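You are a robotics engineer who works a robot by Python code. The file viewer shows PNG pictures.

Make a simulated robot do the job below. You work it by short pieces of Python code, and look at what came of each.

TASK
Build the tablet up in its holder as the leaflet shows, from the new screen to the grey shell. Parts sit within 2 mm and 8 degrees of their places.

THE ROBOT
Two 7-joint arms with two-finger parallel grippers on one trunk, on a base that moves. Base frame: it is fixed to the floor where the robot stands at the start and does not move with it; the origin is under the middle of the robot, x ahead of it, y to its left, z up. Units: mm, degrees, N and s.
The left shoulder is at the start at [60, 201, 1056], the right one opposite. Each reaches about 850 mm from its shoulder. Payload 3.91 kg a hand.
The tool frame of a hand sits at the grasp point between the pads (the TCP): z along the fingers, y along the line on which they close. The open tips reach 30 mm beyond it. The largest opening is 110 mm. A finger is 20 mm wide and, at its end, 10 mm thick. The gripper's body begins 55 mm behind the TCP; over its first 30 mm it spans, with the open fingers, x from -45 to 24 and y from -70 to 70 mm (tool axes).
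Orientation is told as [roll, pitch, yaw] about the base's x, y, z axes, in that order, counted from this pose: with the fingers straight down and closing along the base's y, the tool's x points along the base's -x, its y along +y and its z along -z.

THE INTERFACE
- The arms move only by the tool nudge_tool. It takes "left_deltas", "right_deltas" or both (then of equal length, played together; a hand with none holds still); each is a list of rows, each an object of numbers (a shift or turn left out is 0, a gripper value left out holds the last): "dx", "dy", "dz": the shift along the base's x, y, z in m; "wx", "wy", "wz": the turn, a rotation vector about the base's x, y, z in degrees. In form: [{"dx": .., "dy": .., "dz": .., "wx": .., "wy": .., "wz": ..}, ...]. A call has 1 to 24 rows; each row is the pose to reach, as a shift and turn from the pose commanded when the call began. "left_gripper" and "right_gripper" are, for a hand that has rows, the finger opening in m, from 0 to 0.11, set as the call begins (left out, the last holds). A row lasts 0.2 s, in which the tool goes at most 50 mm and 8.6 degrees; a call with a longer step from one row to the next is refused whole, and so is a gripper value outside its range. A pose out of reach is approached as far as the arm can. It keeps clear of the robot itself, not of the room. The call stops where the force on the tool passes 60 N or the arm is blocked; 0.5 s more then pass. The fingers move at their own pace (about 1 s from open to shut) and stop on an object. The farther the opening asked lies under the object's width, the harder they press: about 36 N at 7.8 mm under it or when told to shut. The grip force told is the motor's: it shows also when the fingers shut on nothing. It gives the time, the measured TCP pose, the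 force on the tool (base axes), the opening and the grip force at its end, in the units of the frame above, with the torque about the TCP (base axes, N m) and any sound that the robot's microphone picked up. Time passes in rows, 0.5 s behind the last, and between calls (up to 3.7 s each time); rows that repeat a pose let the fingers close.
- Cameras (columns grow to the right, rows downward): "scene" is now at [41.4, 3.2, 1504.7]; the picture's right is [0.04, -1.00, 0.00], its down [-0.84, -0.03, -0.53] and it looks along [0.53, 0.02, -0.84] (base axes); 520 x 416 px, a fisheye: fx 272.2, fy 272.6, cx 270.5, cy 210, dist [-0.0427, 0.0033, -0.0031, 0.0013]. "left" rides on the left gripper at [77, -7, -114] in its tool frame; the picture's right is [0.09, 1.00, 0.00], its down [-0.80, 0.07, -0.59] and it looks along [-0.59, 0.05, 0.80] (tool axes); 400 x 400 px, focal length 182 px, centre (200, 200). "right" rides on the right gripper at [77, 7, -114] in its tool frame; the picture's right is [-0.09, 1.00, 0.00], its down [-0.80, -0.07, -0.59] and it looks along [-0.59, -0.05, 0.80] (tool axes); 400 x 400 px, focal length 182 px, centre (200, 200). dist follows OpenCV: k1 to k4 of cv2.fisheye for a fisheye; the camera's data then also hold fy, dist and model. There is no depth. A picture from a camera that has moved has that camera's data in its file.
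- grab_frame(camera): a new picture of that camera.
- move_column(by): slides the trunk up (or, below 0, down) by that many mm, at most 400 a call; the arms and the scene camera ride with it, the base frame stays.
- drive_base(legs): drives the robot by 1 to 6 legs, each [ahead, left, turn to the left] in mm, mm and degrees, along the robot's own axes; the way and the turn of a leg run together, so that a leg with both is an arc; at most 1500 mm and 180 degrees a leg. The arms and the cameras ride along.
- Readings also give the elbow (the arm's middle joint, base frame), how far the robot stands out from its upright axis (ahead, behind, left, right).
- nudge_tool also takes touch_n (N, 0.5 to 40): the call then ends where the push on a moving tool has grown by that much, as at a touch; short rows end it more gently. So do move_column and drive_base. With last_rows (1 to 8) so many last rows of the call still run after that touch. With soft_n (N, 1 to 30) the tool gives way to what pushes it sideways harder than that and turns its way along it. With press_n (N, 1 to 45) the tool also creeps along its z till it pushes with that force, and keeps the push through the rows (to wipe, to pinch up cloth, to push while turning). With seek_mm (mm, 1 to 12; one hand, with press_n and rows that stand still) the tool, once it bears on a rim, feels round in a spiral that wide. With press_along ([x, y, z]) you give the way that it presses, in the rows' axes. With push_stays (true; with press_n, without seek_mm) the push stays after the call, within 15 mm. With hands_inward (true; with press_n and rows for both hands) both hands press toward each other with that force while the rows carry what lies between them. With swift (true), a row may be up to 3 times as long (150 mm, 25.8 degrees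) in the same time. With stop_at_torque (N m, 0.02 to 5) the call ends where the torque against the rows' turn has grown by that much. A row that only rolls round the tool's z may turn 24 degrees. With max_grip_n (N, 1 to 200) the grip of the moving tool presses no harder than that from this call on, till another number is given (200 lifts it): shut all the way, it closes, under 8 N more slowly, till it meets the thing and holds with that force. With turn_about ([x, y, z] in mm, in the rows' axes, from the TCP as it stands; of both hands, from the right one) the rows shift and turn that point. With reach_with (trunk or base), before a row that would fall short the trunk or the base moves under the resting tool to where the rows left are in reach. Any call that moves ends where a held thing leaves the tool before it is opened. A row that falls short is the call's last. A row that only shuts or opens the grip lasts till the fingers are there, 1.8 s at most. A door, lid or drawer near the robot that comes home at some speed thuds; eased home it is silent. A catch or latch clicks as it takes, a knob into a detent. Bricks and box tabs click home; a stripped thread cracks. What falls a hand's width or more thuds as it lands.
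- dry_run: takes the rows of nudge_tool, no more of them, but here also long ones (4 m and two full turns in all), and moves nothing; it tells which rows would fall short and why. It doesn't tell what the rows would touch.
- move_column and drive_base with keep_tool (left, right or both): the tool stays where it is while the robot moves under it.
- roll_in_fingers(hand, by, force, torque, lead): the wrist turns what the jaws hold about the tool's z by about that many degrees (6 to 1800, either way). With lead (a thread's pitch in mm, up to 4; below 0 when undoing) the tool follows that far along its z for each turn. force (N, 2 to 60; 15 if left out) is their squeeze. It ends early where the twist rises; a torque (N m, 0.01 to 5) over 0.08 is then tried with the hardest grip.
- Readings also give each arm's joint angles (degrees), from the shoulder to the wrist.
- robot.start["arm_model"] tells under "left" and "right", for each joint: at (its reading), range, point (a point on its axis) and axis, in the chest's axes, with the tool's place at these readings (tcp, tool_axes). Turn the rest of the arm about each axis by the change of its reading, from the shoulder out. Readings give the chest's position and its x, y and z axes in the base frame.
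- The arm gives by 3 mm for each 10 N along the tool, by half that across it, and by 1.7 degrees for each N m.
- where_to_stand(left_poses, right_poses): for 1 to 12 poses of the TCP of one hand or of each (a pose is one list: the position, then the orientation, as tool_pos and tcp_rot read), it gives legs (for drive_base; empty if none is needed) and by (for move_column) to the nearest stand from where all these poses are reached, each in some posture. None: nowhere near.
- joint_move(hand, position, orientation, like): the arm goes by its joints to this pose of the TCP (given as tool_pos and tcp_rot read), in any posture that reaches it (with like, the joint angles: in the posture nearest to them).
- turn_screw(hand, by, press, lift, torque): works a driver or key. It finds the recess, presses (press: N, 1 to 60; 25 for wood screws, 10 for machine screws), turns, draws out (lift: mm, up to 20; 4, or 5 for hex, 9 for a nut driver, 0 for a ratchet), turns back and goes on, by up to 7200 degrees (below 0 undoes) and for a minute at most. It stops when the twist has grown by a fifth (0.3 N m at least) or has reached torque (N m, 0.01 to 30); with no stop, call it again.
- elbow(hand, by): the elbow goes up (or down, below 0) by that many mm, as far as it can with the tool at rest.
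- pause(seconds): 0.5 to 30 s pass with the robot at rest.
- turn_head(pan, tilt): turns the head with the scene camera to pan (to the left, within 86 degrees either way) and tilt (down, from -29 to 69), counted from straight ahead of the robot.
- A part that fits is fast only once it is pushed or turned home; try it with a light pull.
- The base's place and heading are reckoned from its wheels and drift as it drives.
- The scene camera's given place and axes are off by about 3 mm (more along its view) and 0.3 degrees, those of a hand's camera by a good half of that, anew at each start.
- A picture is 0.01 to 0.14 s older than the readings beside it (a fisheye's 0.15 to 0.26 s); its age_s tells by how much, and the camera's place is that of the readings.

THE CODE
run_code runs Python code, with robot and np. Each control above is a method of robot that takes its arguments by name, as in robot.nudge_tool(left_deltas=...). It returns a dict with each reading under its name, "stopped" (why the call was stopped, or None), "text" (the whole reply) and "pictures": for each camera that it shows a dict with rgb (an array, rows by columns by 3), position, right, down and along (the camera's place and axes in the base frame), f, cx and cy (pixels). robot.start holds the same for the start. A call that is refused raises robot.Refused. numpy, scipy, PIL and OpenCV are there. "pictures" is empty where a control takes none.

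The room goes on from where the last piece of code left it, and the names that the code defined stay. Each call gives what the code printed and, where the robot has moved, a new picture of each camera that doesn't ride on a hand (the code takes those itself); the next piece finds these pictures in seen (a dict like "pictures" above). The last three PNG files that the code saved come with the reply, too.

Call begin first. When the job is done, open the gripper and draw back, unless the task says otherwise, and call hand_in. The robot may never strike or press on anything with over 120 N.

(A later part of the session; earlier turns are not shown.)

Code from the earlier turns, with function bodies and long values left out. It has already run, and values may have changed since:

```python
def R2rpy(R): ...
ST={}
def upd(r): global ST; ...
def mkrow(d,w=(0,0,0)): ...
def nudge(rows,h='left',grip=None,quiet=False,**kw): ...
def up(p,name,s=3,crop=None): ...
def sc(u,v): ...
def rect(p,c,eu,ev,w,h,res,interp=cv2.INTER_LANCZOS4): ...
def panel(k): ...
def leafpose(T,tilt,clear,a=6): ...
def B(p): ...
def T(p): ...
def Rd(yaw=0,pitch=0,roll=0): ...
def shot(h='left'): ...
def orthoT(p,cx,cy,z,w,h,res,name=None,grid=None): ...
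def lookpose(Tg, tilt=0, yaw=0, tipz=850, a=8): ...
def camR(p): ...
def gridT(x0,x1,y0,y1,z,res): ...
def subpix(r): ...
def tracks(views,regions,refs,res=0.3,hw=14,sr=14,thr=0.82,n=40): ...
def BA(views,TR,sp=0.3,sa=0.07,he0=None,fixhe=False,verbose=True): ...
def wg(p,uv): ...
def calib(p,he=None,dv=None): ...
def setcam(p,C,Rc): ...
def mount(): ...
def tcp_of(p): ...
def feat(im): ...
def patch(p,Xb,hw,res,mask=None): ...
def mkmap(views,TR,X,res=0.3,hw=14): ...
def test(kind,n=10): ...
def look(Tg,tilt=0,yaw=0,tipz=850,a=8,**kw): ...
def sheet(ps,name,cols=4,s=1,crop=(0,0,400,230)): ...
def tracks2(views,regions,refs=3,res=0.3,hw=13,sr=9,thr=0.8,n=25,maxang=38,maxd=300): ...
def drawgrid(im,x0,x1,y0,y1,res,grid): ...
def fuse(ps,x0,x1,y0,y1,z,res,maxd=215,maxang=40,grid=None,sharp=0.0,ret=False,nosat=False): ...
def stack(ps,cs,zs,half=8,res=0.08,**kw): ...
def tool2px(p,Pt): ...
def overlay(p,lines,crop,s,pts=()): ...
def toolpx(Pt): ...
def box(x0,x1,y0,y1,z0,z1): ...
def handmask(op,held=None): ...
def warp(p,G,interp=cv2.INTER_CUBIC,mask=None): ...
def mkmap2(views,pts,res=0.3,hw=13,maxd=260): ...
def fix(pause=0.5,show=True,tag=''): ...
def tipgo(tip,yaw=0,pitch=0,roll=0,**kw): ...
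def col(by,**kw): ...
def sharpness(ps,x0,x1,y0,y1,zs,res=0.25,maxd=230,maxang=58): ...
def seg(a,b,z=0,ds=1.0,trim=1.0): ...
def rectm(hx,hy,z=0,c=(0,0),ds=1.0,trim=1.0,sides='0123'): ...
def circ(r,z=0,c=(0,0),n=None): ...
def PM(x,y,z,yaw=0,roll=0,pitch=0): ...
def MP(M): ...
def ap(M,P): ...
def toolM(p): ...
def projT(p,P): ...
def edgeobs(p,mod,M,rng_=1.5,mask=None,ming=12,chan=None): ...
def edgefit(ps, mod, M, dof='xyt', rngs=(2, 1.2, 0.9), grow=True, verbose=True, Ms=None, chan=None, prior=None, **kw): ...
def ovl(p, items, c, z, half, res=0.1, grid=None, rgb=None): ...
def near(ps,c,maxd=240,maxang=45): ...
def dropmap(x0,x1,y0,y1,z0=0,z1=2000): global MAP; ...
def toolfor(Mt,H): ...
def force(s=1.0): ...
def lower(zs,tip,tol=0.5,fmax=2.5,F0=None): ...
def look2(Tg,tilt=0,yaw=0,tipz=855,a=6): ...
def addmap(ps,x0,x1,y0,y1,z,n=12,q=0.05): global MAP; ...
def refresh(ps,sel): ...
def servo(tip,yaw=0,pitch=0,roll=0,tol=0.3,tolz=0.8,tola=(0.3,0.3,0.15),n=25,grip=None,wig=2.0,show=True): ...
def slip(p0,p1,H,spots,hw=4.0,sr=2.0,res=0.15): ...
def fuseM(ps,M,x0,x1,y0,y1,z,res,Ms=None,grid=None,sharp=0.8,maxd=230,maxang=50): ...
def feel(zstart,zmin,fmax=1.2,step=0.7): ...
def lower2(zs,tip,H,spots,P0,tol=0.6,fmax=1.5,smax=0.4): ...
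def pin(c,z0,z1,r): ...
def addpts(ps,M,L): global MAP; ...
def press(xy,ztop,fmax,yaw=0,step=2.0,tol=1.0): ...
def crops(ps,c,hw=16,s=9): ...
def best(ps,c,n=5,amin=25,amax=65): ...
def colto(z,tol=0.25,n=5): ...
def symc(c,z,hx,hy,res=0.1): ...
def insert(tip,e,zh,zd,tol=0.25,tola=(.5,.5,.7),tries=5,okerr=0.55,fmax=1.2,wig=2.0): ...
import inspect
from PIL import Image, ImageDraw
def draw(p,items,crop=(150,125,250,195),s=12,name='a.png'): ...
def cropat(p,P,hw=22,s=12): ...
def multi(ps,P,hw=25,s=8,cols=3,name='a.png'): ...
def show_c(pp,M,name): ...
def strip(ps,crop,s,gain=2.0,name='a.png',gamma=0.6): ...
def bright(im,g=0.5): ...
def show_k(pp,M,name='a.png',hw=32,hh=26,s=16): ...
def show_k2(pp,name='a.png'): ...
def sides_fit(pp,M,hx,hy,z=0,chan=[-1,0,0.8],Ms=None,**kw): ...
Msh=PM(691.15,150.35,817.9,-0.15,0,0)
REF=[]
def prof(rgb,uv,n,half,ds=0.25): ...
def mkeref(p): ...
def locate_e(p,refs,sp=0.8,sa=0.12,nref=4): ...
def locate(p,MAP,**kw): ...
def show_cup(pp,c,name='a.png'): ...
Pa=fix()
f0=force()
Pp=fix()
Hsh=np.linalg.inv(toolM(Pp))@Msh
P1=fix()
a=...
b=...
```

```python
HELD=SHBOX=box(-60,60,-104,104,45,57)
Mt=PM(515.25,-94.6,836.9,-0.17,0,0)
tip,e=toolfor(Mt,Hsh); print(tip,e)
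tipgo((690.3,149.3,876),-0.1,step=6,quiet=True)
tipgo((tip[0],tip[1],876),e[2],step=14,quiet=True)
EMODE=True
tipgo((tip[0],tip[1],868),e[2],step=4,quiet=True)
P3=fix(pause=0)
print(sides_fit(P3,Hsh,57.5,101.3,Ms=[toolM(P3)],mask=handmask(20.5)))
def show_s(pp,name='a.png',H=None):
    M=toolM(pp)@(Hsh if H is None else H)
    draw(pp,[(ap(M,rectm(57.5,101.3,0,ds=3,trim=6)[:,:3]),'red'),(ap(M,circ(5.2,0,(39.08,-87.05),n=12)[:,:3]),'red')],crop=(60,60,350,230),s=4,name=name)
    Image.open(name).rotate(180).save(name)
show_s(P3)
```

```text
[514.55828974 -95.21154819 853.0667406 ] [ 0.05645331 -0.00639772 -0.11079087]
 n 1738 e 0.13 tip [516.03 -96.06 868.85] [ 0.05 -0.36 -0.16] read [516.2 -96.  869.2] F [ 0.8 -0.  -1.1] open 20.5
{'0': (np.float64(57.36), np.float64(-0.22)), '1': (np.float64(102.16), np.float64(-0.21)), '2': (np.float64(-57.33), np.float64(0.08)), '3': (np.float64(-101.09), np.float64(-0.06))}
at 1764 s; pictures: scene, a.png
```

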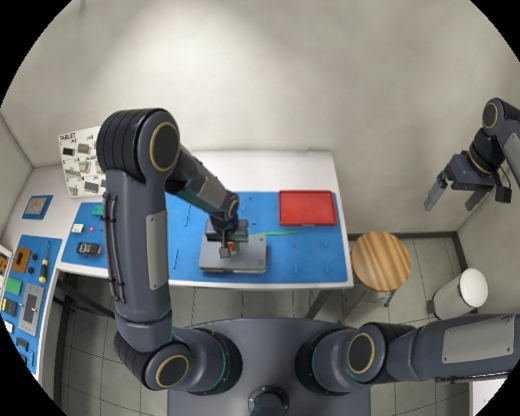

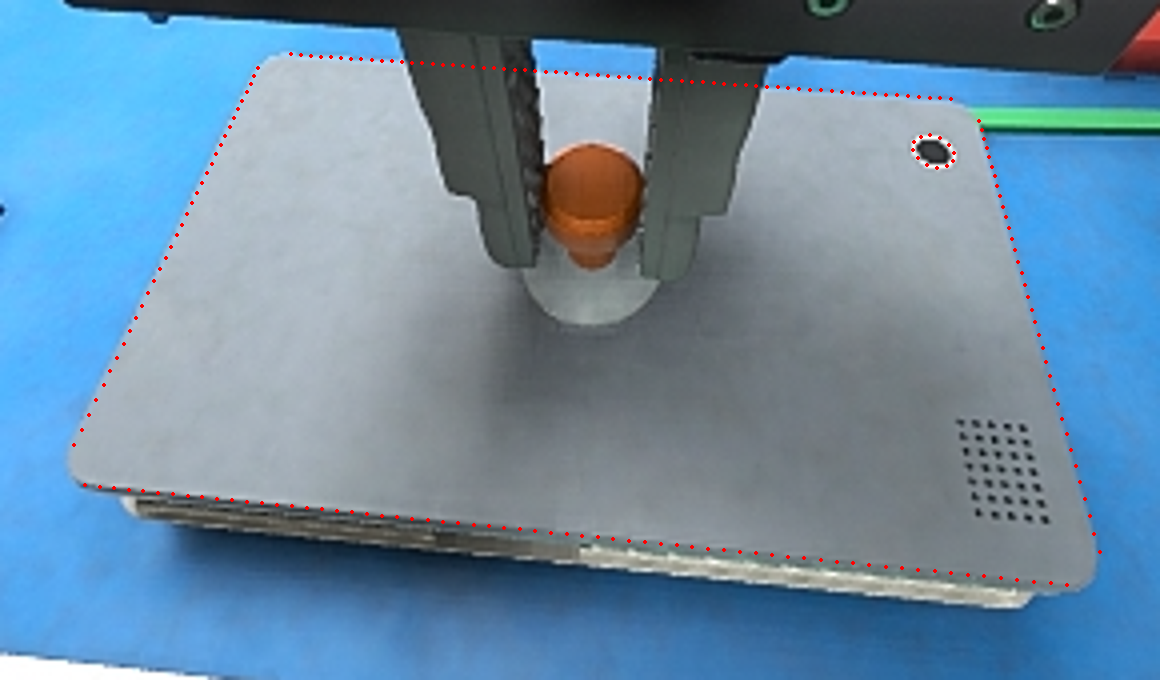

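```python
Mf=PM(515.25,-94.6,828.3,-0.17,0,0)
def fm(d): return {k:(float(a),float(b)) for k,(a,b) in d.items()}
for i in (1,2,3,4,6):
    print('ref',i,fm(sides_fit(REF[i],Mf,58,102.2,chan=[-1,0,0])))
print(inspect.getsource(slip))
print(slip(Pp,P3,Hsh,[(39.08,-87.05,0),(-38.45,-86.55,0)],hw=9.0))
for pp in (Pp,P1,P3):
    print(fm(sides_fit(pp,Hsh,57.5,101.3,Ms=[toolM(pp)],mask=handmask(20.5))))
im=fuseM([REF[2]],Mf,-66,66,-115,115,0,0.17,grid=10,maxd=400,maxang=80); Image.fromarray(np.uint8(im)).save('a.png')
```

```text
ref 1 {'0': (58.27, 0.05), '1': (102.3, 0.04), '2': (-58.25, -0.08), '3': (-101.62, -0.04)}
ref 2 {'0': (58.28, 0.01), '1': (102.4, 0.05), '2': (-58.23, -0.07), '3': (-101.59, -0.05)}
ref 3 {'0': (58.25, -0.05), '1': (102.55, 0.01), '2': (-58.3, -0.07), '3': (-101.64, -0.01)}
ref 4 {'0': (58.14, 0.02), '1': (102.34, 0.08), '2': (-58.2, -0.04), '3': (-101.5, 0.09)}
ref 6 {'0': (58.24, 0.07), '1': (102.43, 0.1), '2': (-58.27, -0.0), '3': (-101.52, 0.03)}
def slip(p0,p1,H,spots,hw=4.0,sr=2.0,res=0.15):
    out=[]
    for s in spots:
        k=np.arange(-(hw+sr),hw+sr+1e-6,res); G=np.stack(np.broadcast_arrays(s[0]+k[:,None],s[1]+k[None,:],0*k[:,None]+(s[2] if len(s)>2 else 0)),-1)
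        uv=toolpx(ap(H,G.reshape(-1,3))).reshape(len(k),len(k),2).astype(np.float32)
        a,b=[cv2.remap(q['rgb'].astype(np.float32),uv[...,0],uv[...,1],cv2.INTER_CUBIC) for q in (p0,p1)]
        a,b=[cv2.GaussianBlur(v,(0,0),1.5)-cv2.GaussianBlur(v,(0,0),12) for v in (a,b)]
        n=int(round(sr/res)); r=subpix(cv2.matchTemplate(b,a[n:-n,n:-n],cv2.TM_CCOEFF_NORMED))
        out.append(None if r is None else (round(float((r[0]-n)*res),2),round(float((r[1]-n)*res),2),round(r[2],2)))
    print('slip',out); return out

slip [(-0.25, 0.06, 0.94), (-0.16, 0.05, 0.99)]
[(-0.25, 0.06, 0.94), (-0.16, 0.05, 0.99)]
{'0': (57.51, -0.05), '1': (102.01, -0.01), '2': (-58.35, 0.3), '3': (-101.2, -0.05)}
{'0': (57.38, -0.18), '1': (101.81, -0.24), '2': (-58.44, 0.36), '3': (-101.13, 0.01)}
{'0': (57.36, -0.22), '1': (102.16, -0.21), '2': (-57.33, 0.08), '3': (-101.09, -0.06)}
at 1764 s; pictures: a.png
```

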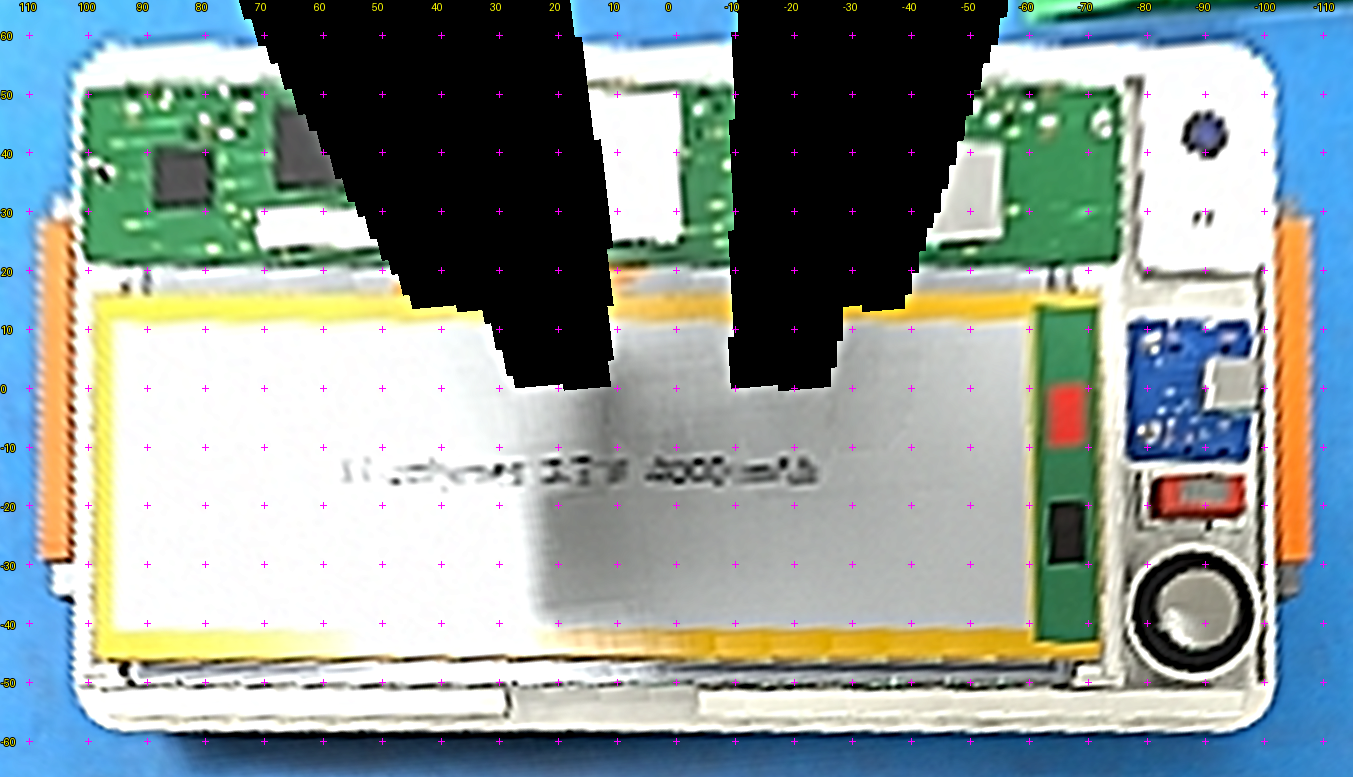

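```python
Hsh=Hsh@PM(0,0.05,0,-0.14,0,0)
tip,e=toolfor(Mt,Hsh); print(tip,e)
tipgo((tip[0],tip[1],862),e[2],step=3,quiet=True)
p=servo((tip[0],tip[1],858.3),e[2],e[1],e[0],tol=0.25,tolz=0.6,tola=(0.2,0.3,0.1),n=25)
f0=force(0.8)
print(MP(toolM(p)@Hsh).round(2))
col(854.8-p['tip'][2],touch_n=2.5)
p=fix(pause=0); dF=force(0.8)-f0
print(MP(toolM(p)@Hsh).round(2),dF.round(1),ST['left_ft_torque'])
print(slip(P3,p,Hsh,[(39.08,-87.05,0),(-38.45,-86.55,0)],hw=9.0))
print(fm(sides_fit(p,Hsh,57.5,101.3,Ms=[toolM(p)],mask=handmask(20.5))))
P4=p
show_s(p)
```

```text
[514.55975992 -95.26323653 853.0667406 ] [ 0.05645331 -0.00639772  0.02920913]
servo gave up
servo it 24 n 1704 e 0.10 tip [514.7  -94.76 859.03] err [-0.14 -0.5  -0.73] [ 0.29  0.06 -0.2 ] F [ 0.   0.5 -0.1] open 20.5
[515.38 -94.03 842.87  -0.4    0.23   0.07]
 n 1646 e 0.10 tip [514.63 -94.68 854.36] [ 0.15  0.06 -0.14] read [515.  -94.6 854.6] F [ 0.6 -1.  -0.5] open 20.5
[515.31 -94.   838.19  -0.34   0.1    0.07] [ 0.6 -0.6  0.7] [-0.09, -0.04, 0.07]
slip [(0.48, -0.59, 0.88), (0.06, -0.41, 0.97)]
[(0.48, -0.59, 0.88), (0.06, -0.41, 0.97)]
{'0': (57.24, 0.31), '1': (100.98, -0.15), '2': (-59.61, 0.2), '3': (-102.75, 0.99)}
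at 1792 s; pictures: scene, a.png
```

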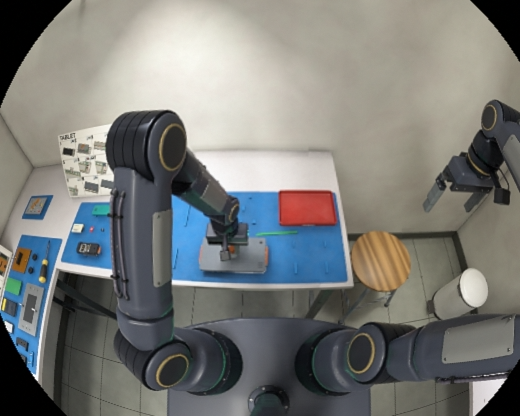

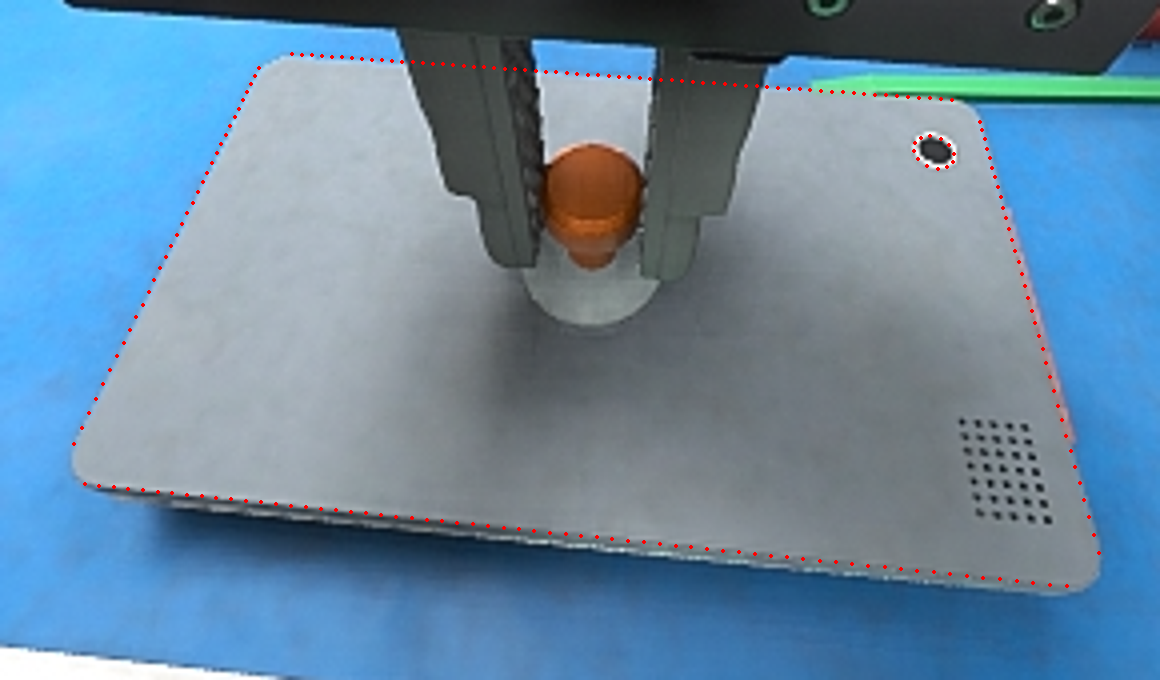

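```python
def status(tag=''):
    p=fix(pause=0.5,show=False); dF=force(0.6)-f0
    s=slip(P3,p,Hsh,[(39.08,-87.05,0),(-38.45,-86.55,0)],hw=9.0)
    print(tag,MP(toolM(p)@Hsh).round(2),'dF',dF.round(1),'Tq',T(np.array(ST['left_ft_torque'])).round(2),fm(sides_fit(p,Hsh,57.5,101.3,Ms=[toolM(p)],mask=handmask(20.5)))['1'])
    return p
def heard(r):
    h=[l for l in r['text'].split('\n') if 'heard' in l]
    if h or r['stopped']: print(h,r['stopped'])
r=nudge([mkrow(B([0,-0.35,0])),mkrow(B([0,-0.7,0])),mkrow(B([0,-0.7,0]))],quiet=True); heard(r)
p=status()
```

```text
slip [(0.38, -0.55, 0.9), (-0.06, -0.15, 0.98)]
 [515.17 -94.46 838.53  -0.36   0.2    0.09] dF [ 0.2 -0.3 -0.2] Tq [-0.04  0.    0.04] (101.29, -0.04)
at 1794 s; pictures: scene
```

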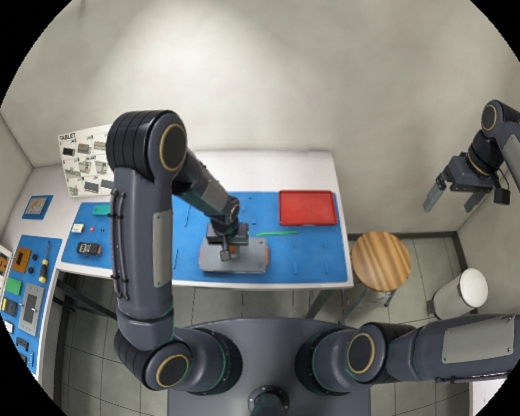

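```python
r=nudge([mkrow(B([0.05,-0.1,0]),(0,0,0.15)),mkrow(B([0.1,-0.2,0]),(0,0,0.3)),mkrow(B([0.1,-0.2,0]),(0,0,0.3))],quiet=True); heard(r)
p=status()
```

```text
slip [(-0.05, -0.21, 0.97), (-0.24, 0.07, 0.98)]
 [515.02 -95.07 838.81   0.13   0.25   0.16] dF [ 0.3 -0.5  0.1] Tq [-0.01 -0.02  0.02] (101.89, -0.22)
at 1796 s; pictures: scene
```

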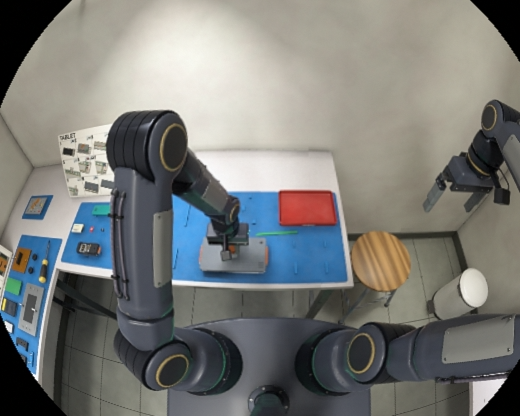

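```python
for k in range(3):
    col(-0.9)
    p=status()
    if (force(0.5)-f0)[2]>3: break
```

```text
slip [(-0.34, -0.14, 0.91), (-0.45, 0.29, 0.97)]
 [514.96 -94.99 837.38   0.1    0.31   0.17] dF [ 0.4  0.7 -0. ] Tq [ 0.01 -0.01 -0.01] (102.26, -0.18)
slip [(-0.04, -0.37, 0.95), (-0.36, 0.12, 0.97)]
 [514.97 -94.68 836.67   0.11   0.21   0.17] dF [-0.  -0.2  0.2] Tq [-0.03 -0.05  0.  ] (102.4, -0.67)
slip [(0.13, -0.59, 0.93), (-0.31, 0.0, 0.98)]
 [515.36 -94.96 836.45   0.12   0.3    0.24] dF [-0.8  0.9  1.9] Tq [ 0.04  0.02 -0.01] (102.93, -0.24)
at 1802 s; pictures: scene
```

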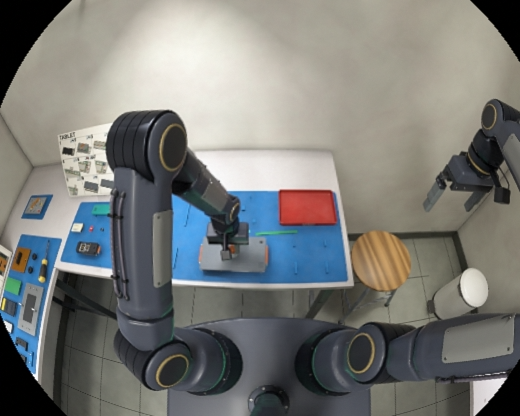

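```python
for k in range(8):
    r=col(-1.2)
    p=status()
    F=(force(0.4)-f0)[2]
    if 'snap' in r['text'] or F>14: break
show_s(p)
```

```text
slip [(0.14, -0.61, 0.94), (-0.29, -0.06, 0.97)]
 [515.53 -94.97 836.44   0.13   0.37   0.14] dF [-0.9  1.8  5.2] Tq [ 0.07 -0.03  0.02] (102.95, -0.1)
Traceback (most recent call last):
  File "code175", line 4, in <module>
    F=(force(0.4)-f0)[2]
       ~~~~~^^^^^
  File "code55", line 4, in force
    upd(robot.pause(seconds=s)); return T(ST['left_mean force'])
        ~~~~~~~~~~~^^^^^^^^^^^
Refused: 0.4 is not a number from 0.5 to 30
at 1804 s; pictures: scene
```

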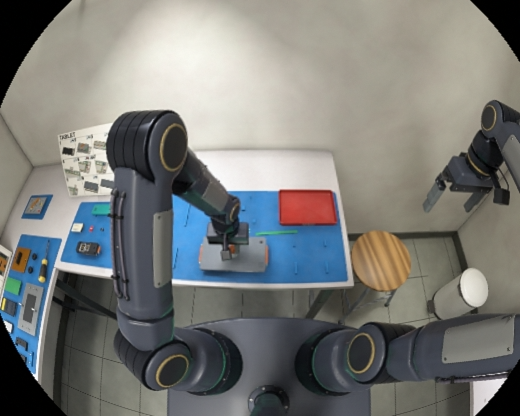

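```python
print([k for k in ST if 'hear' in k or 'sound' in k], [ST[k] for k in ST if 'hear' in k])
_upd0=upd
def upd(r,*a,**k):
    h=[l for l in r.get('text','').split('\n') if 'heard' in l]
    if h: print('   >>',h,'t',r.get('t'))
    return _upd0(r,*a,**k)
for k in range(6):
    r=col(-1.2)
    p=status()
    F=(force(0.5)-f0)[2]
    if 'snap' in r['text'] or F>14: break
show_s(p)
```

```text
[] []
slip [(0.04, -0.51, 0.94), (-0.33, 0.01, 0.98)]
 [515.61 -94.95 836.39   0.12   0.22   0.16] dF [-1.2  1.   7.7] Tq [0.03 0.04 0.  ] (102.74, -1.46)
slip [(0.04, -0.52, 0.94), (-0.34, -0.03, 0.98)]
 [515.74 -94.97 836.36   0.12   0.26   0.14] dF [-1.7  1.2 13.1] Tq [ 0.05  0.09 -0.01] (103.06, -0.32)
slip [(0.01, -0.51, 0.94), (-0.38, -0.02, 0.97)]
 [515.85 -94.98 836.35   0.13   0.24   0.13] dF [-2.2  1.1 15.6] Tq [0.05 0.09 0.03] (102.69, -1.57)
at 1811 s; pictures: scene, a.png
```

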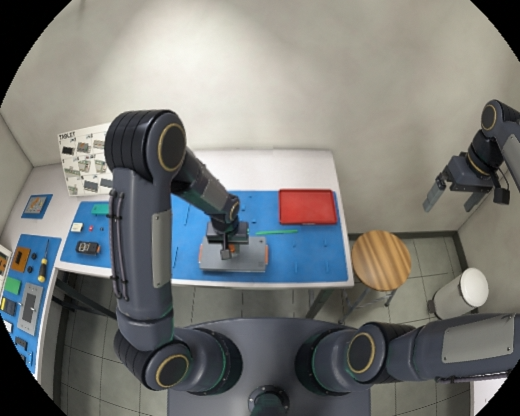

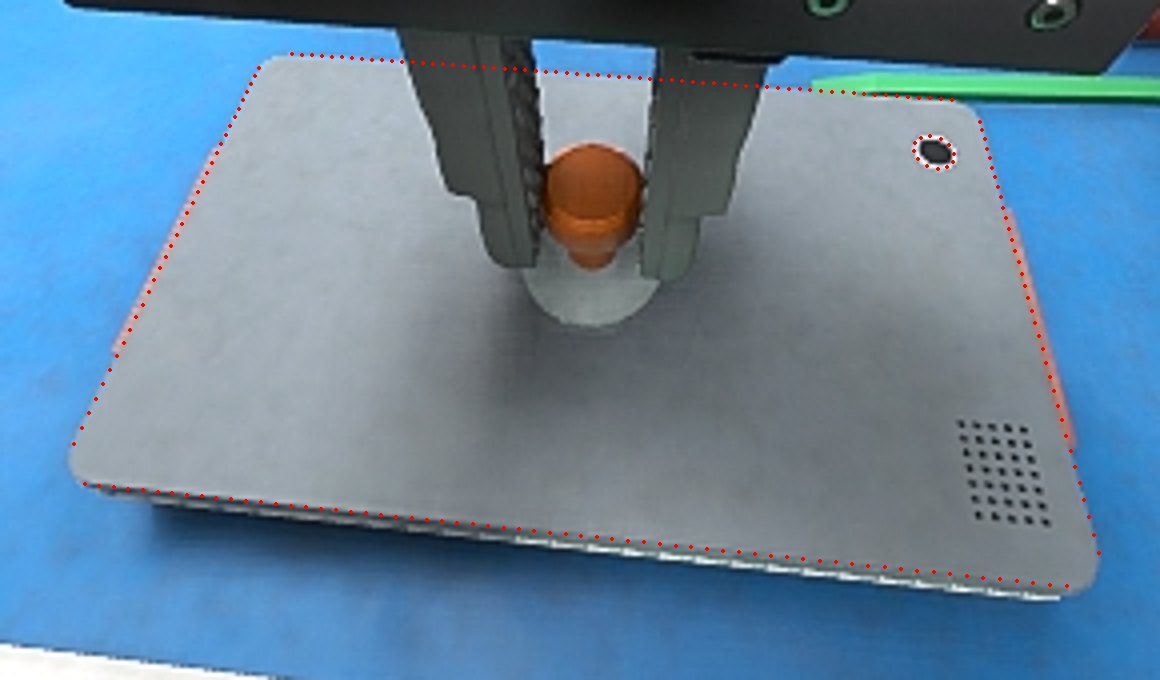

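```python
col(3.5)
for k in range(8):
    p=fix(pause=0,show=False); dF=force(0.8)-f0
    print(MP(toolM(p)@Hsh).round(2),dF.round(1))
    if dF[2]<-1.8 or (toolM(p)@Hsh)[2,3]>838.0: break
    col(0.8)
p=status()
```

```text
[515.86 -94.96 836.44   0.13   0.22   0.23] [-1.1 -0.2  4.4]
[515.87 -94.96 836.4    0.13   0.2    0.16] [-0.7  0.7  4.2]
[515.84 -94.98 836.47   0.15   0.35   0.17] [-0.4  1.8  2.6]
[515.61 -94.7  836.65   0.14   0.21   0.18] [0.3 1.  0.2]
[515.41 -94.98 836.91   0.14   0.28   0.14] [0.  0.6 0.3]
[515.44 -94.77 838.38   0.13   0.22   0.11] [ 0.1 -0.1 -0.1]
slip [(-0.67, -0.23, 0.87), (-0.58, 0.17, 0.99)]
 [515.14 -95.23 838.6    0.14   0.24   0.11] dF [ 0.2 -0.2 -0.3] Tq [-0.02 -0.03 -0.01] (102.04, -0.5)
at 1821 s; pictures: scene
```

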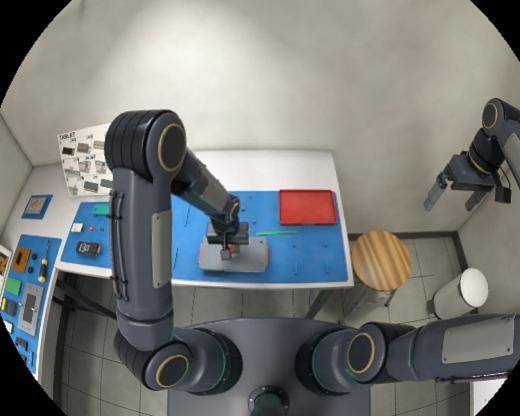

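```python
col(-2.2)
for k in range(14):
    r=col(-1.5)
    dF=force(0.6)-f0; p=fix(pause=0,show=False)
    print(MP(toolM(p)@Hsh).round(2),dF.round(1),p['open'])
    if 'snap' in r['text'] or dF[2]>29: break
p=status()
```

```text
[515.09 -94.85 836.43   0.15   0.34   0.14] [0.1 1.7 5.4] 20.5
[515.12 -94.94 836.43   0.17   0.37   0.18] [-0.3  1.5  8.3] 20.5
[515.15 -94.97 836.41   0.17   0.39   0.12] [-0.7  2.6 14. ] 20.5
[515.22 -94.97 836.36   0.17   0.28   0.09] [-1.2  1.5 16.7] 20.5
[515.28 -94.96 836.32   0.17   0.28   0.01] [-1.9  1.1 22.1] 20.5
[515.75 -95.12 836.17   0.24   0.3   -0.02] [-2.   1.5 24.8] 20.5
[516.37 -95.2  834.76   0.26   0.28  -0.13] [-1.5  1.4 26.1] 20.3
[516.45 -95.21 833.03   0.25   0.27  -0.24] [-0.4  2.2 24.2] 20.3
[516.41 -95.21 832.44   0.24   0.28  -0.21] [-0.8  2.4 25.9] 20.3
[516.36 -95.18 830.48   0.24   0.28  -0.18] [-0.5  2.  26.1] 20.6
[516.38 -95.09 829.24   0.24   0.26  -0.24] [-0.3  2.3 26.1] 20.4
[516.41 -95.14 828.64   0.23   0.27  -0.28] [-0.7  2.  27.9] 20.4
[516.54 -95.13 828.4    0.26   0.27  -0.31] [-1.   2.6 31. ] 20.8
slip [None, (0.31, -0.63, 0.72)]
 [516.55 -95.13 828.4    0.26   0.27  -0.31] dF [-1.1  2.6 31.2] Tq [ 0.09 -0.06  0.08] (101.3, 0.0)
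at 1839 s; pictures: scene
```

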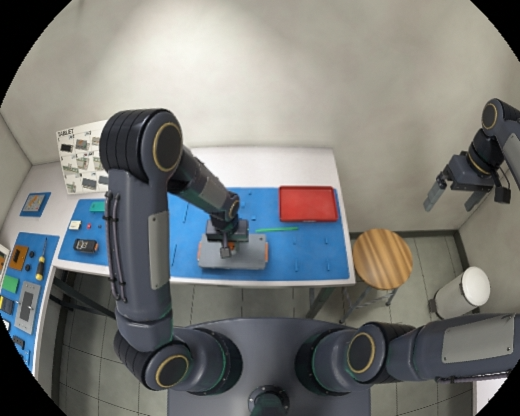

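```python
up(p,'a.png',8,(140,110,260,210))
for k in range(8):
    dF=force(0.5)-f0
    if dF[2]<3: break
    col(min(5,max(1,dF[2]/3.5)))
print(dF)
p=fix(pause=0)
r=nudge([mkrow((0,0,0))]*6,grip=45)
p=fix()
HELD=None
tipgo((516,-95,885),0,step=8,quiet=True)
r=nudge([mkrow((0,0,0))]*6,grip=110,quiet=True)
HELD=None
p=fix()
up(p,'b.png',3)
```

```text
[ 2.34858637 -0.91013299  1.51      ]
 n 1456 e 0.15 tip [515.2  -95.67 844.6 ] [0.19 0.01 0.42] read [514.7 -94.3 844.4] F [ 3.3 -0.9  0.8] open 20.8
t=1845 pos [519.8, 53.6, 873.6] rot [0.3, -0.2, 16.8] F [0.1, 0.0, -0.5] T [-0.03, 0.01, 0.0] open 45.6 grip 0.0 stop=None left joints allow a turn about the tool's z of: [240.0, -210.0]
 n 1461 e 0.15 tip [514.82 -95.43 843.96] [0.24 0.08 0.42] read [513.7 -95.2 843.6] F [-0.5 -0.3  0.2] open 45.6
 n 1767 e 0.13 tip [516.43 -95.71 886.03] [-0.17  0.04 -0.08] read [516.2 -95.7 885.4] F [ 0.1 -0.  -0.2] open 110.1
at 1850 s; pictures: scene, a.png, b.png
```

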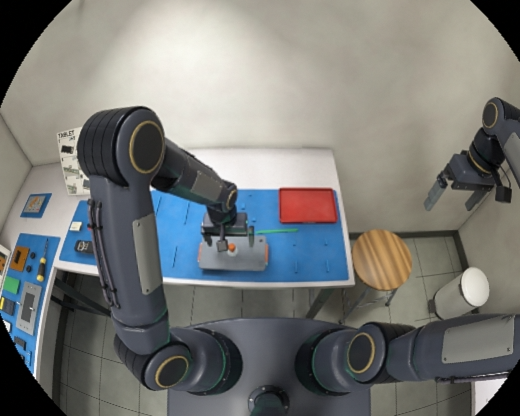

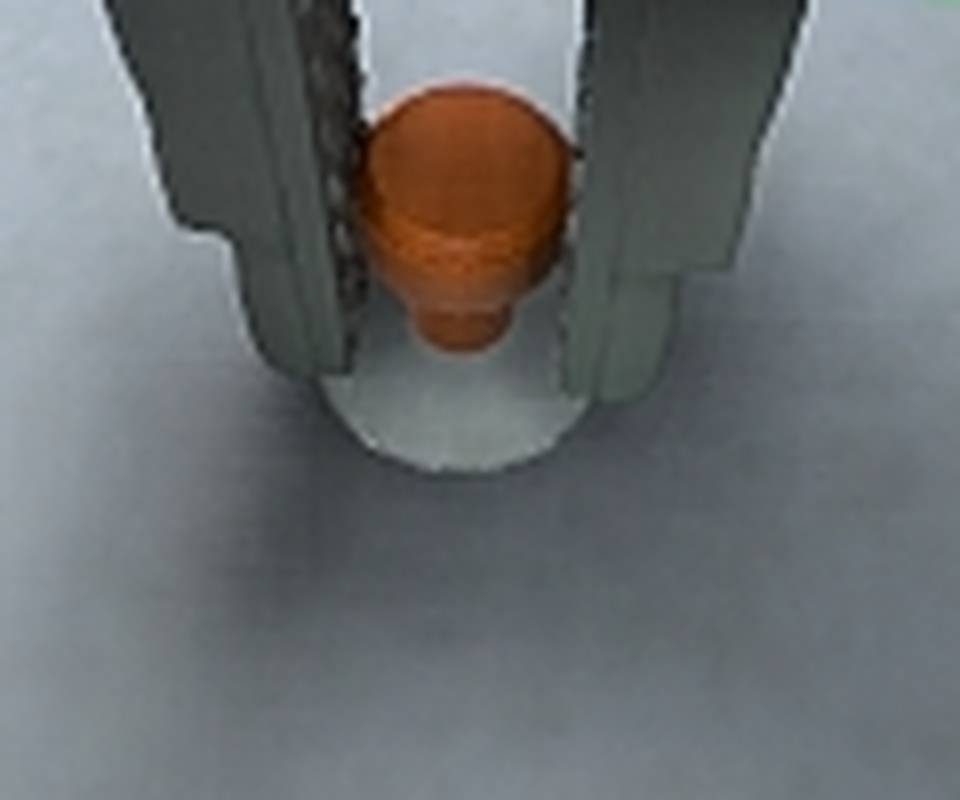

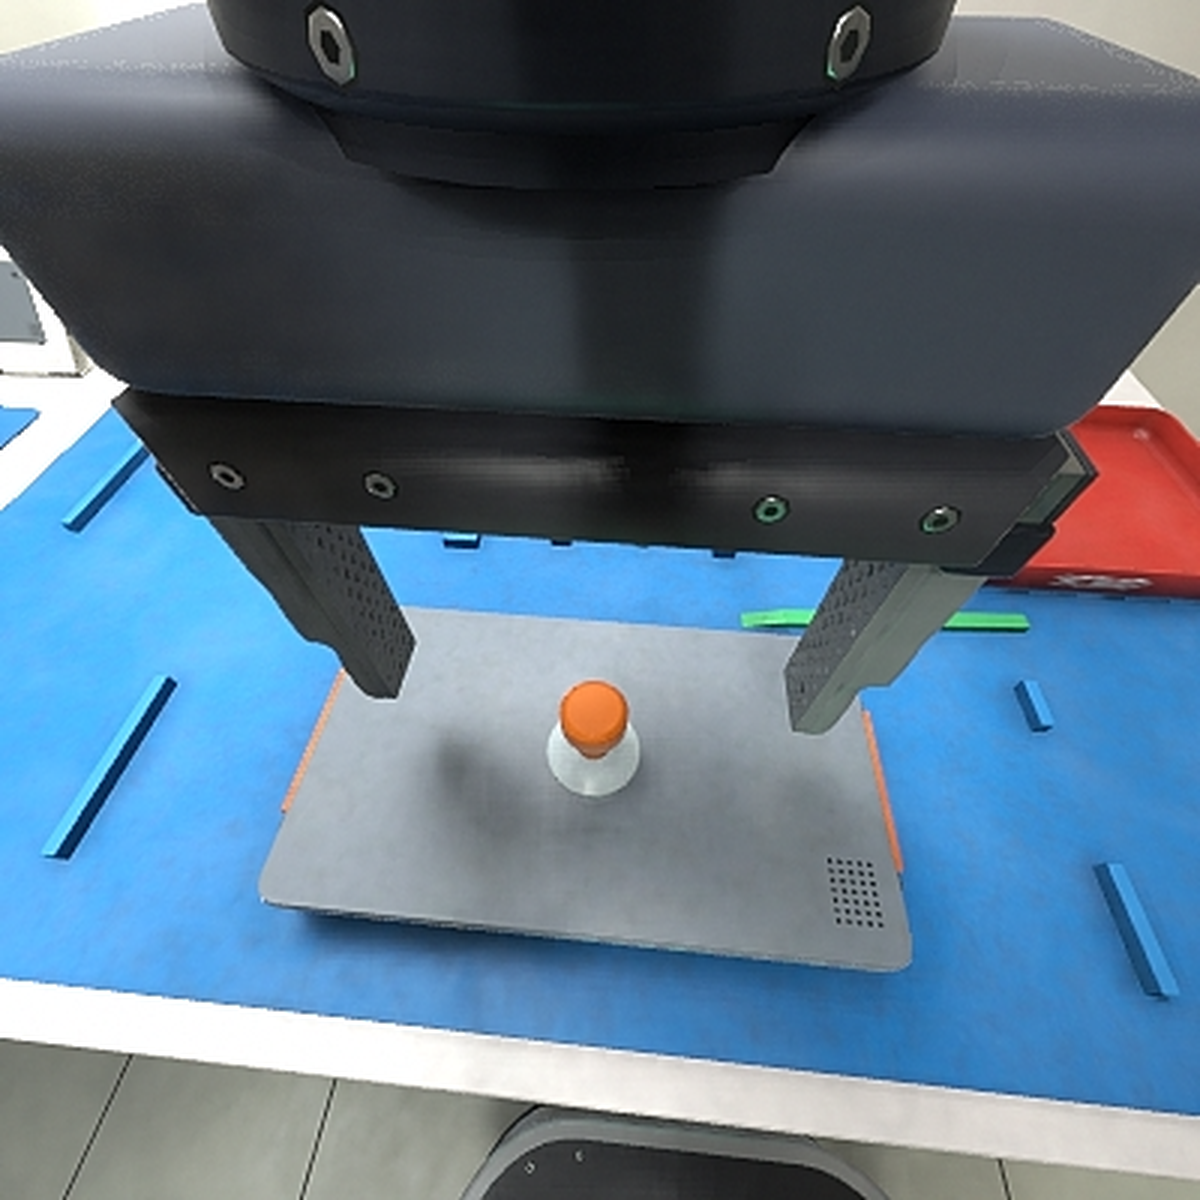

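```python
dropmap(455,576,-199,10,822,840)
EMODE=False
def press2(xy,fmax=12,z0=843):
    tipgo((xy[0],xy[1],885),0,step=15,quiet=True)
    tipgo((xy[0],xy[1],z0),0,step=8,quiet=True)
    F0=force(0.6)
    r=col(-(z0-834),touch_n=2.5)
    for i in range(10):
        F=force(0.5)-F0; p=fix(pause=0,show=False); print('  ',p['tip'].round(2),p['nloc'],F.round(1))
        if F[2]>fmax: break
        col(-1.5)
    col(6+F[2]*0.3)
    tipgo((xy[0],xy[1],885),0,step=10,quiet=True)
r=nudge([mkrow((0,0,0))]*8,grip=0,max_grip_n=14,quiet=True)
press2((515,-170))
press2((515,-19))
```

```text
map 103 21
   >> ['heard: snap'] t 1862.7
col stopped: the force on the tool changed by as much as was asked; the commanded pose is now the measured one
['heard: snap']
   [ 514.92 -170.85  837.04] 0 [-0.6 -0.2 -0.2]
   [ 514.95 -170.91  836.71] 0 [ 0.1 -0.3  3.6]
   [ 514.94 -170.88  836.66] 0 [-0.6  0.2  7.6]
   [ 514.28 -170.66  836.73] 0 [-1.1  0.3 12.7]
col stopped: the force on the tool changed by as much as was asked; the commanded pose is now the measured one
   [514.24 -18.08 836.06] 0 [-0.1  0.5 -0.1]
   [514.24 -18.18 835.84] 0 [-0.3  1.1  3.8]
   [514.26 -18.15 835.8 ] 0 [-0.8  1.2  7.2]
   [514.28 -18.17 835.64] 0 [-1.1  1.8 13.4]
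at 1883 s; pictures: scene
```

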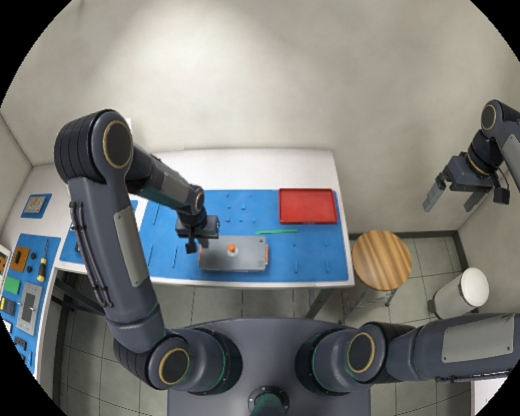

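```python
for xy in [(477,-14),(553,-14),(553,-158),(477,-158)]:
    print(xy); press2(xy,fmax=8)
```

```text
(477, -14)
col stopped: the force on the tool changed by as much as was asked; the commanded pose is now the measured one
   [475.79 -14.03 836.08] 0 [ 0.4 -0.  -0.4]
   [475.87 -14.08 835.8 ] 0 [0.3 1.  3.4]
   [475.89 -14.13 835.68] 0 [0.1 1.3 7.6]
   [475.86 -14.09 835.62] 0 [-0.6  1.6 12.6]
(553, -14)
col stopped: the force on the tool changed by as much as was asked; the commanded pose is now the measured one
   [552.97 -14.32 837.78] 0 [-0.  -0.3  1.3]
   [553.02 -14.17 837.63] 0 [-0.5  1.   4. ]
   [552.99 -14.25 837.53] 0 [-0.9  0.9  7.4]
   [554.12 -15.03 836.03] 0 [-1.9  1.6 12.3]
(553, -158)
col stopped: the force on the tool changed by as much as was asked; the commanded pose is now the measured one
   [ 551.93 -157.97  836.51] 0 [ 0.2  0.2 -0.5]
   [ 551.94 -158.02  836.13] 0 [-0.8  0.6  4.1]
   [ 551.98 -158.05  836.1 ] 0 [-0.9  0.5  6.8]
   [ 553.19 -157.68  837.04] 0 [-1.4  1.3 12.3]
(477, -158)
col stopped: the force on the tool changed by as much as was asked; the commanded pose is now the measured one
   [ 479.76 -156.69  837.13] 0 [ 0.9 -0.3  1.5]
   [ 479.69 -156.69  837.05] 0 [ 0.2 -0.3  4.2]
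   [ 479.74 -156.7   837.02] 0 [-0.3 -0.1  7.2]
   [ 479.71 -156.73  836.97] 0 [-0.5  0.7 13. ]
at 1934 s; pictures: scene
```

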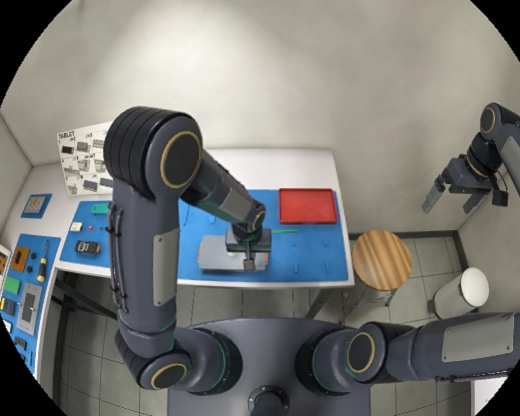

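```python
tipgo((515.2,-95.2,885),0,step=15,quiet=True,grip=45)
r=nudge([mkrow((0,0,0))]*3,quiet=True)
EMODE=True; HELD=box(-60,60,-104,104,62,82)
tipgo((515.2,-95.2,876),0,step=8,quiet=True)
Pc=fix()
Mr=edgefit([Pc],circ(17,0),PM(515.2,-95,837.0,0,0,0),dof='xy',grow=True,chan=[-1,-1,-1],rngs=(2,1.2),mask=handmask(45))
c2=Mr[:2,3]
u,v=projT(Pc,np.array([[c2[0],c2[1],850]]))[0]; u=int(u);v=int(v)
draw(Pc,[(circ(17,837,c2)[:,:3],'red'),(circ(11,868.5,c2)[:,:3],'lime')],crop=(u-45,v-35,u+45,v+35),s=12)
```

```text
n 1802 e 0.10 tip [515.28 -94.94 876.44] [-0.43  0.19 -0.06] read [515.9 -95.  875.8] F [ 0.5 -0.3  0. ] open 45.0
  fit n 106 mad 0.09 {'g': -0.13} [515.8  -94.75 837.     0.     0.     0.  ]
at 1938 s; pictures: scene, a.png
```

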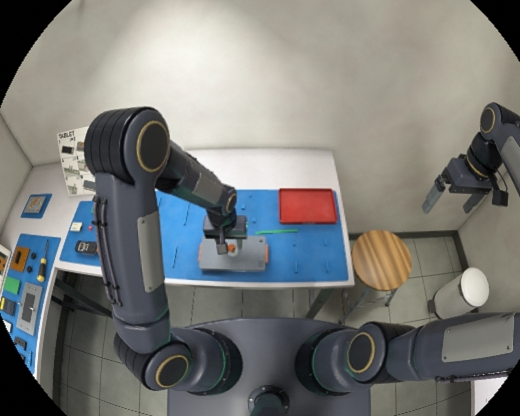

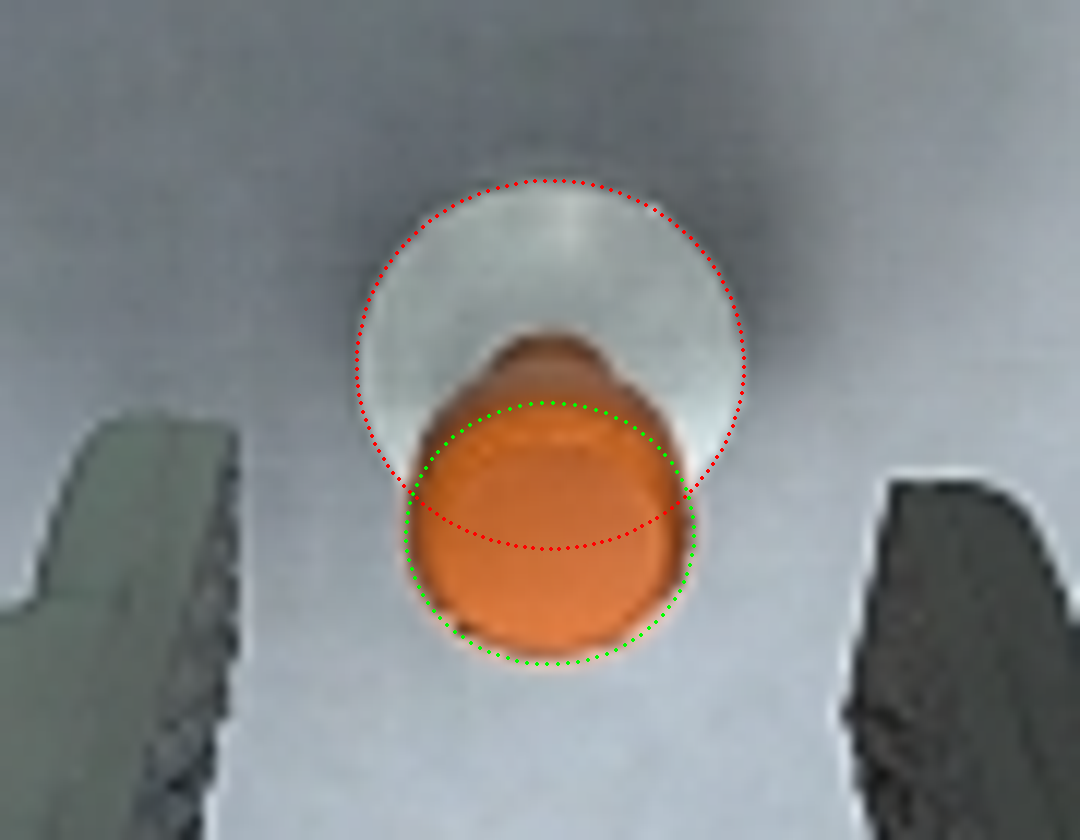

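```python
HELD=SHBOX
tipgo((c2[0],c2[1]-0.2,860),0,step=6,quiet=True)
p=servo((c2[0],c2[1]-0.2,853.3),0,tol=0.35,tolz=0.8,tola=(0.3,0.3,0.5),n=15)
f0=force()
r=nudge([mkrow((0,0,0))]*12,grip=12,max_grip_n=34)
Pg=fix()
for k in range(8):
    col(0.8)
    dF=force(0.8)-f0; p=fix(pause=0,show=False)
    print(p['tip'].round(2),dF.round(1),T(np.array(ST['left_ft_torque'])).round(2))
    if dF[2]<-2.0 or p['tip'][2]>Pg['tip'][2]+2.5: break
Msw=PM(515.25,-94.6,836.6,-0.17,0,0)
print(fm(sides_fit(Pg,Msw,57.5,101.3,mask=handmask(20.5))))
print(fm(sides_fit(p,Msw,57.5,101.3,mask=handmask(20.5))))
up(p,'a.png',4,(60,60,350,230))
```

```text
servo it 6 n 1596 e 0.10 tip [515.61 -95.08 853.36] err [ 0.18  0.14 -0.06] [-0.18  0.05 -0.05] F [ 0.1 -0.7 -0.4] open 45.0
t=1950 pos [523.6, 55.2, 884.1] rot [-0.1, -0.5, 16.4] F [0.8, -0.2, 0.6] T [-0.07, -0.04, 0.01] open 20.6 grip 30.8 stop=None left joints allow a turn about the tool's z of: [240.0, -210.0]
 n 1542 e 0.11 tip [516.11 -95.12 853.16] [-0.17 -0.35 -0.05] read [518.1 -95.  854.1] F [-0.9 -1.  -0.6] open 20.6
[516.08 -95.1  853.21] [ 0.6 -1.3 -0.1] [-0.03 -0.   -0.03]
[516.11 -95.11 853.22] [ 0.7 -1.5 -0.1] [-0.07 -0.02  0.02]
[516.08 -95.07 853.23] [ 0.9 -1.4 -3.3] [-0.07  0.01  0.01]
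{'0': (57.38, 0.02), '1': (102.77, -1.07), '2': (-59.37, -0.01), '3': (-103.01, -0.08)}
{'0': (57.43, -0.01), '1': (102.69, -1.07), '2': (-59.38, -0.01), '3': (-103.0, -0.12)}
at 1955 s; pictures: scene, a.png
```

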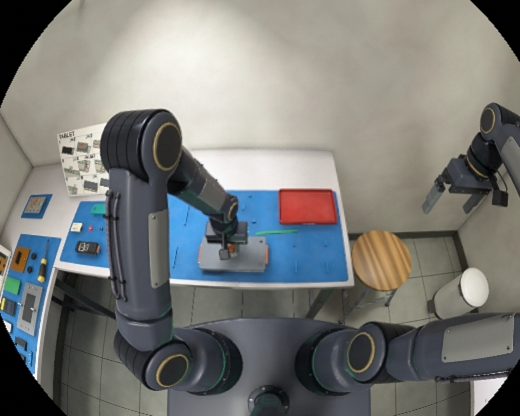

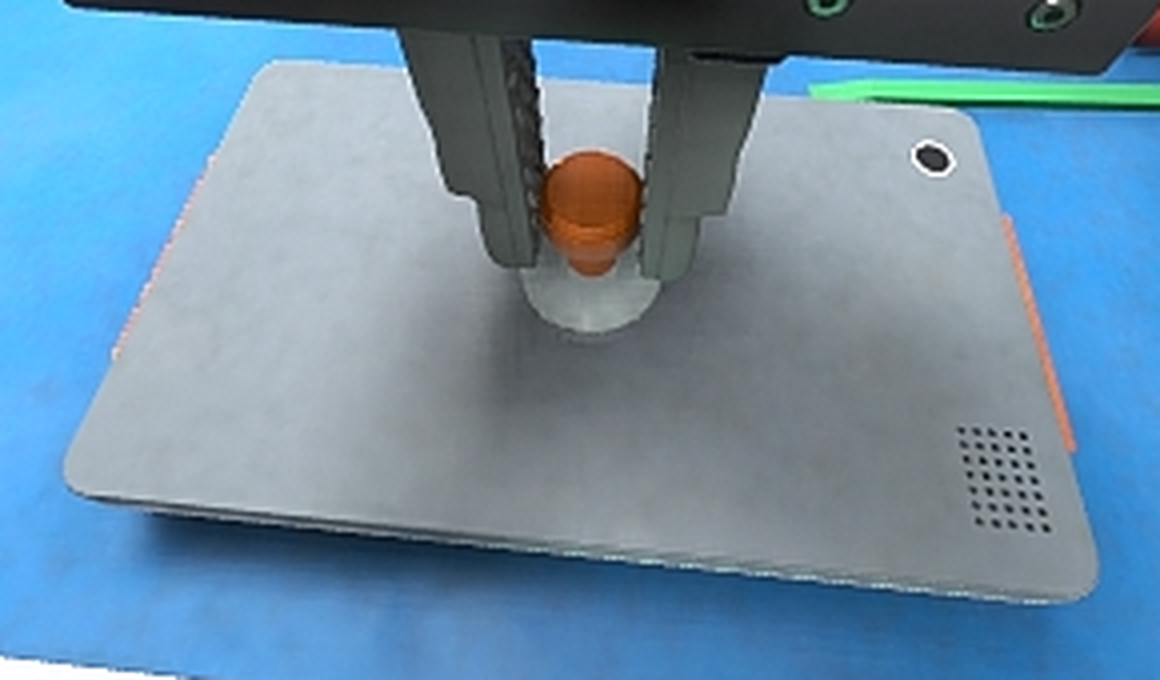

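```python
col(-1.2)
print((force(0.6)-f0).round(1))
def rowrot(ang,d=(0,0,0)): return mkrow(B(list(d)),B([ang,0,0]))
piv=B([0,-17,-46.5]).tolist()
tot=0
for k in range(6):
    r=nudge([rowrot(0.75),rowrot(1.5),rowrot(1.5)],quiet=True,turn_about=piv); heard(r); tot+=1.5
    dF=force(0.6)-f0; tq=T(np.array(ST['left_ft_torque'])); p=fix(pause=0,show=False)
    sf=fm(sides_fit(p,Msw,57.5,101.3,mask=handmask(20.5)))
    tqc=tq+np.cross([0,0,0.0465],dF)
    print(tot,p['tip'].round(2),R2rpy(p['R']).round(1),'dF',dF.round(1),'Tq',tq.round(2),'at cup',tqc.round(2),p['open'],p['nloc'],sf['0'],sf['1'])
    if abs(tqc[0])>0.45 or dF[2]<-5 or dF[2]>15 or abs(dF[1])>12: break
up(p,'a.png',4,(60,60,350,230))
```

```text
[ 0.3 -1.  -0.3]
1.5 [515.98 -95.41 853.4 ] [ 1.  -0.5 -0. ] dF [ 2.  -1.1 -0.2] Tq [-0.11 -0.1  -0.02] at cup [-0.06 -0.01 -0.02] 20.6 1545 (57.37, 0.04) (102.73, -0.49)
3.0 [516.   -95.77 853.79] [ 2.4 -0.2  0. ] dF [ 1.4 -2.4 -2.7] Tq [-0.15 -0.04  0.06] at cup [-0.04  0.02  0.06] 20.6 1564 (57.47, 0.02) (102.31, -0.45)
4.5 [516.03 -95.98 854.13] [ 3.7 -0.2  0.2] dF [ 0.6 -1.5 -2.6] Tq [-0.2  -0.02  0.1 ] at cup [-0.14  0.    0.1 ] 20.6 1551 (57.64, -0.07) (102.13, -0.03)
6.0 [516.01 -96.01 854.52] [ 5.3 -0.1 -0.3] dF [ 0.2 -1.6 -2.8] Tq [-0.22  0.01  0.02] at cup [-0.14  0.02  0.02] 20.6 1528 (57.09, -0.21) (101.96, 0.0)
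7.5 [515.91 -96.35 855.07] [ 7.2 -0.3 -0.1] dF [ 0.2  1.4 -2.7] Tq [-0.09 -0.01  0.02] at cup [-0.15  0.    0.02] 20.6 1467 (57.58, 0.18) (102.09, -0.07)
9.0 [516.03 -97.21 858.36] [ 8.5 -0.2 -0.1] dF [ 0.3  0.1 -0.1] Tq [ 0.01  0.01 -0.02] at cup [ 0.01  0.02 -0.02] 20.6 1427 (57.56, -0.4) (102.21, -0.05)
at 1964 s; pictures: scene, a.png
```

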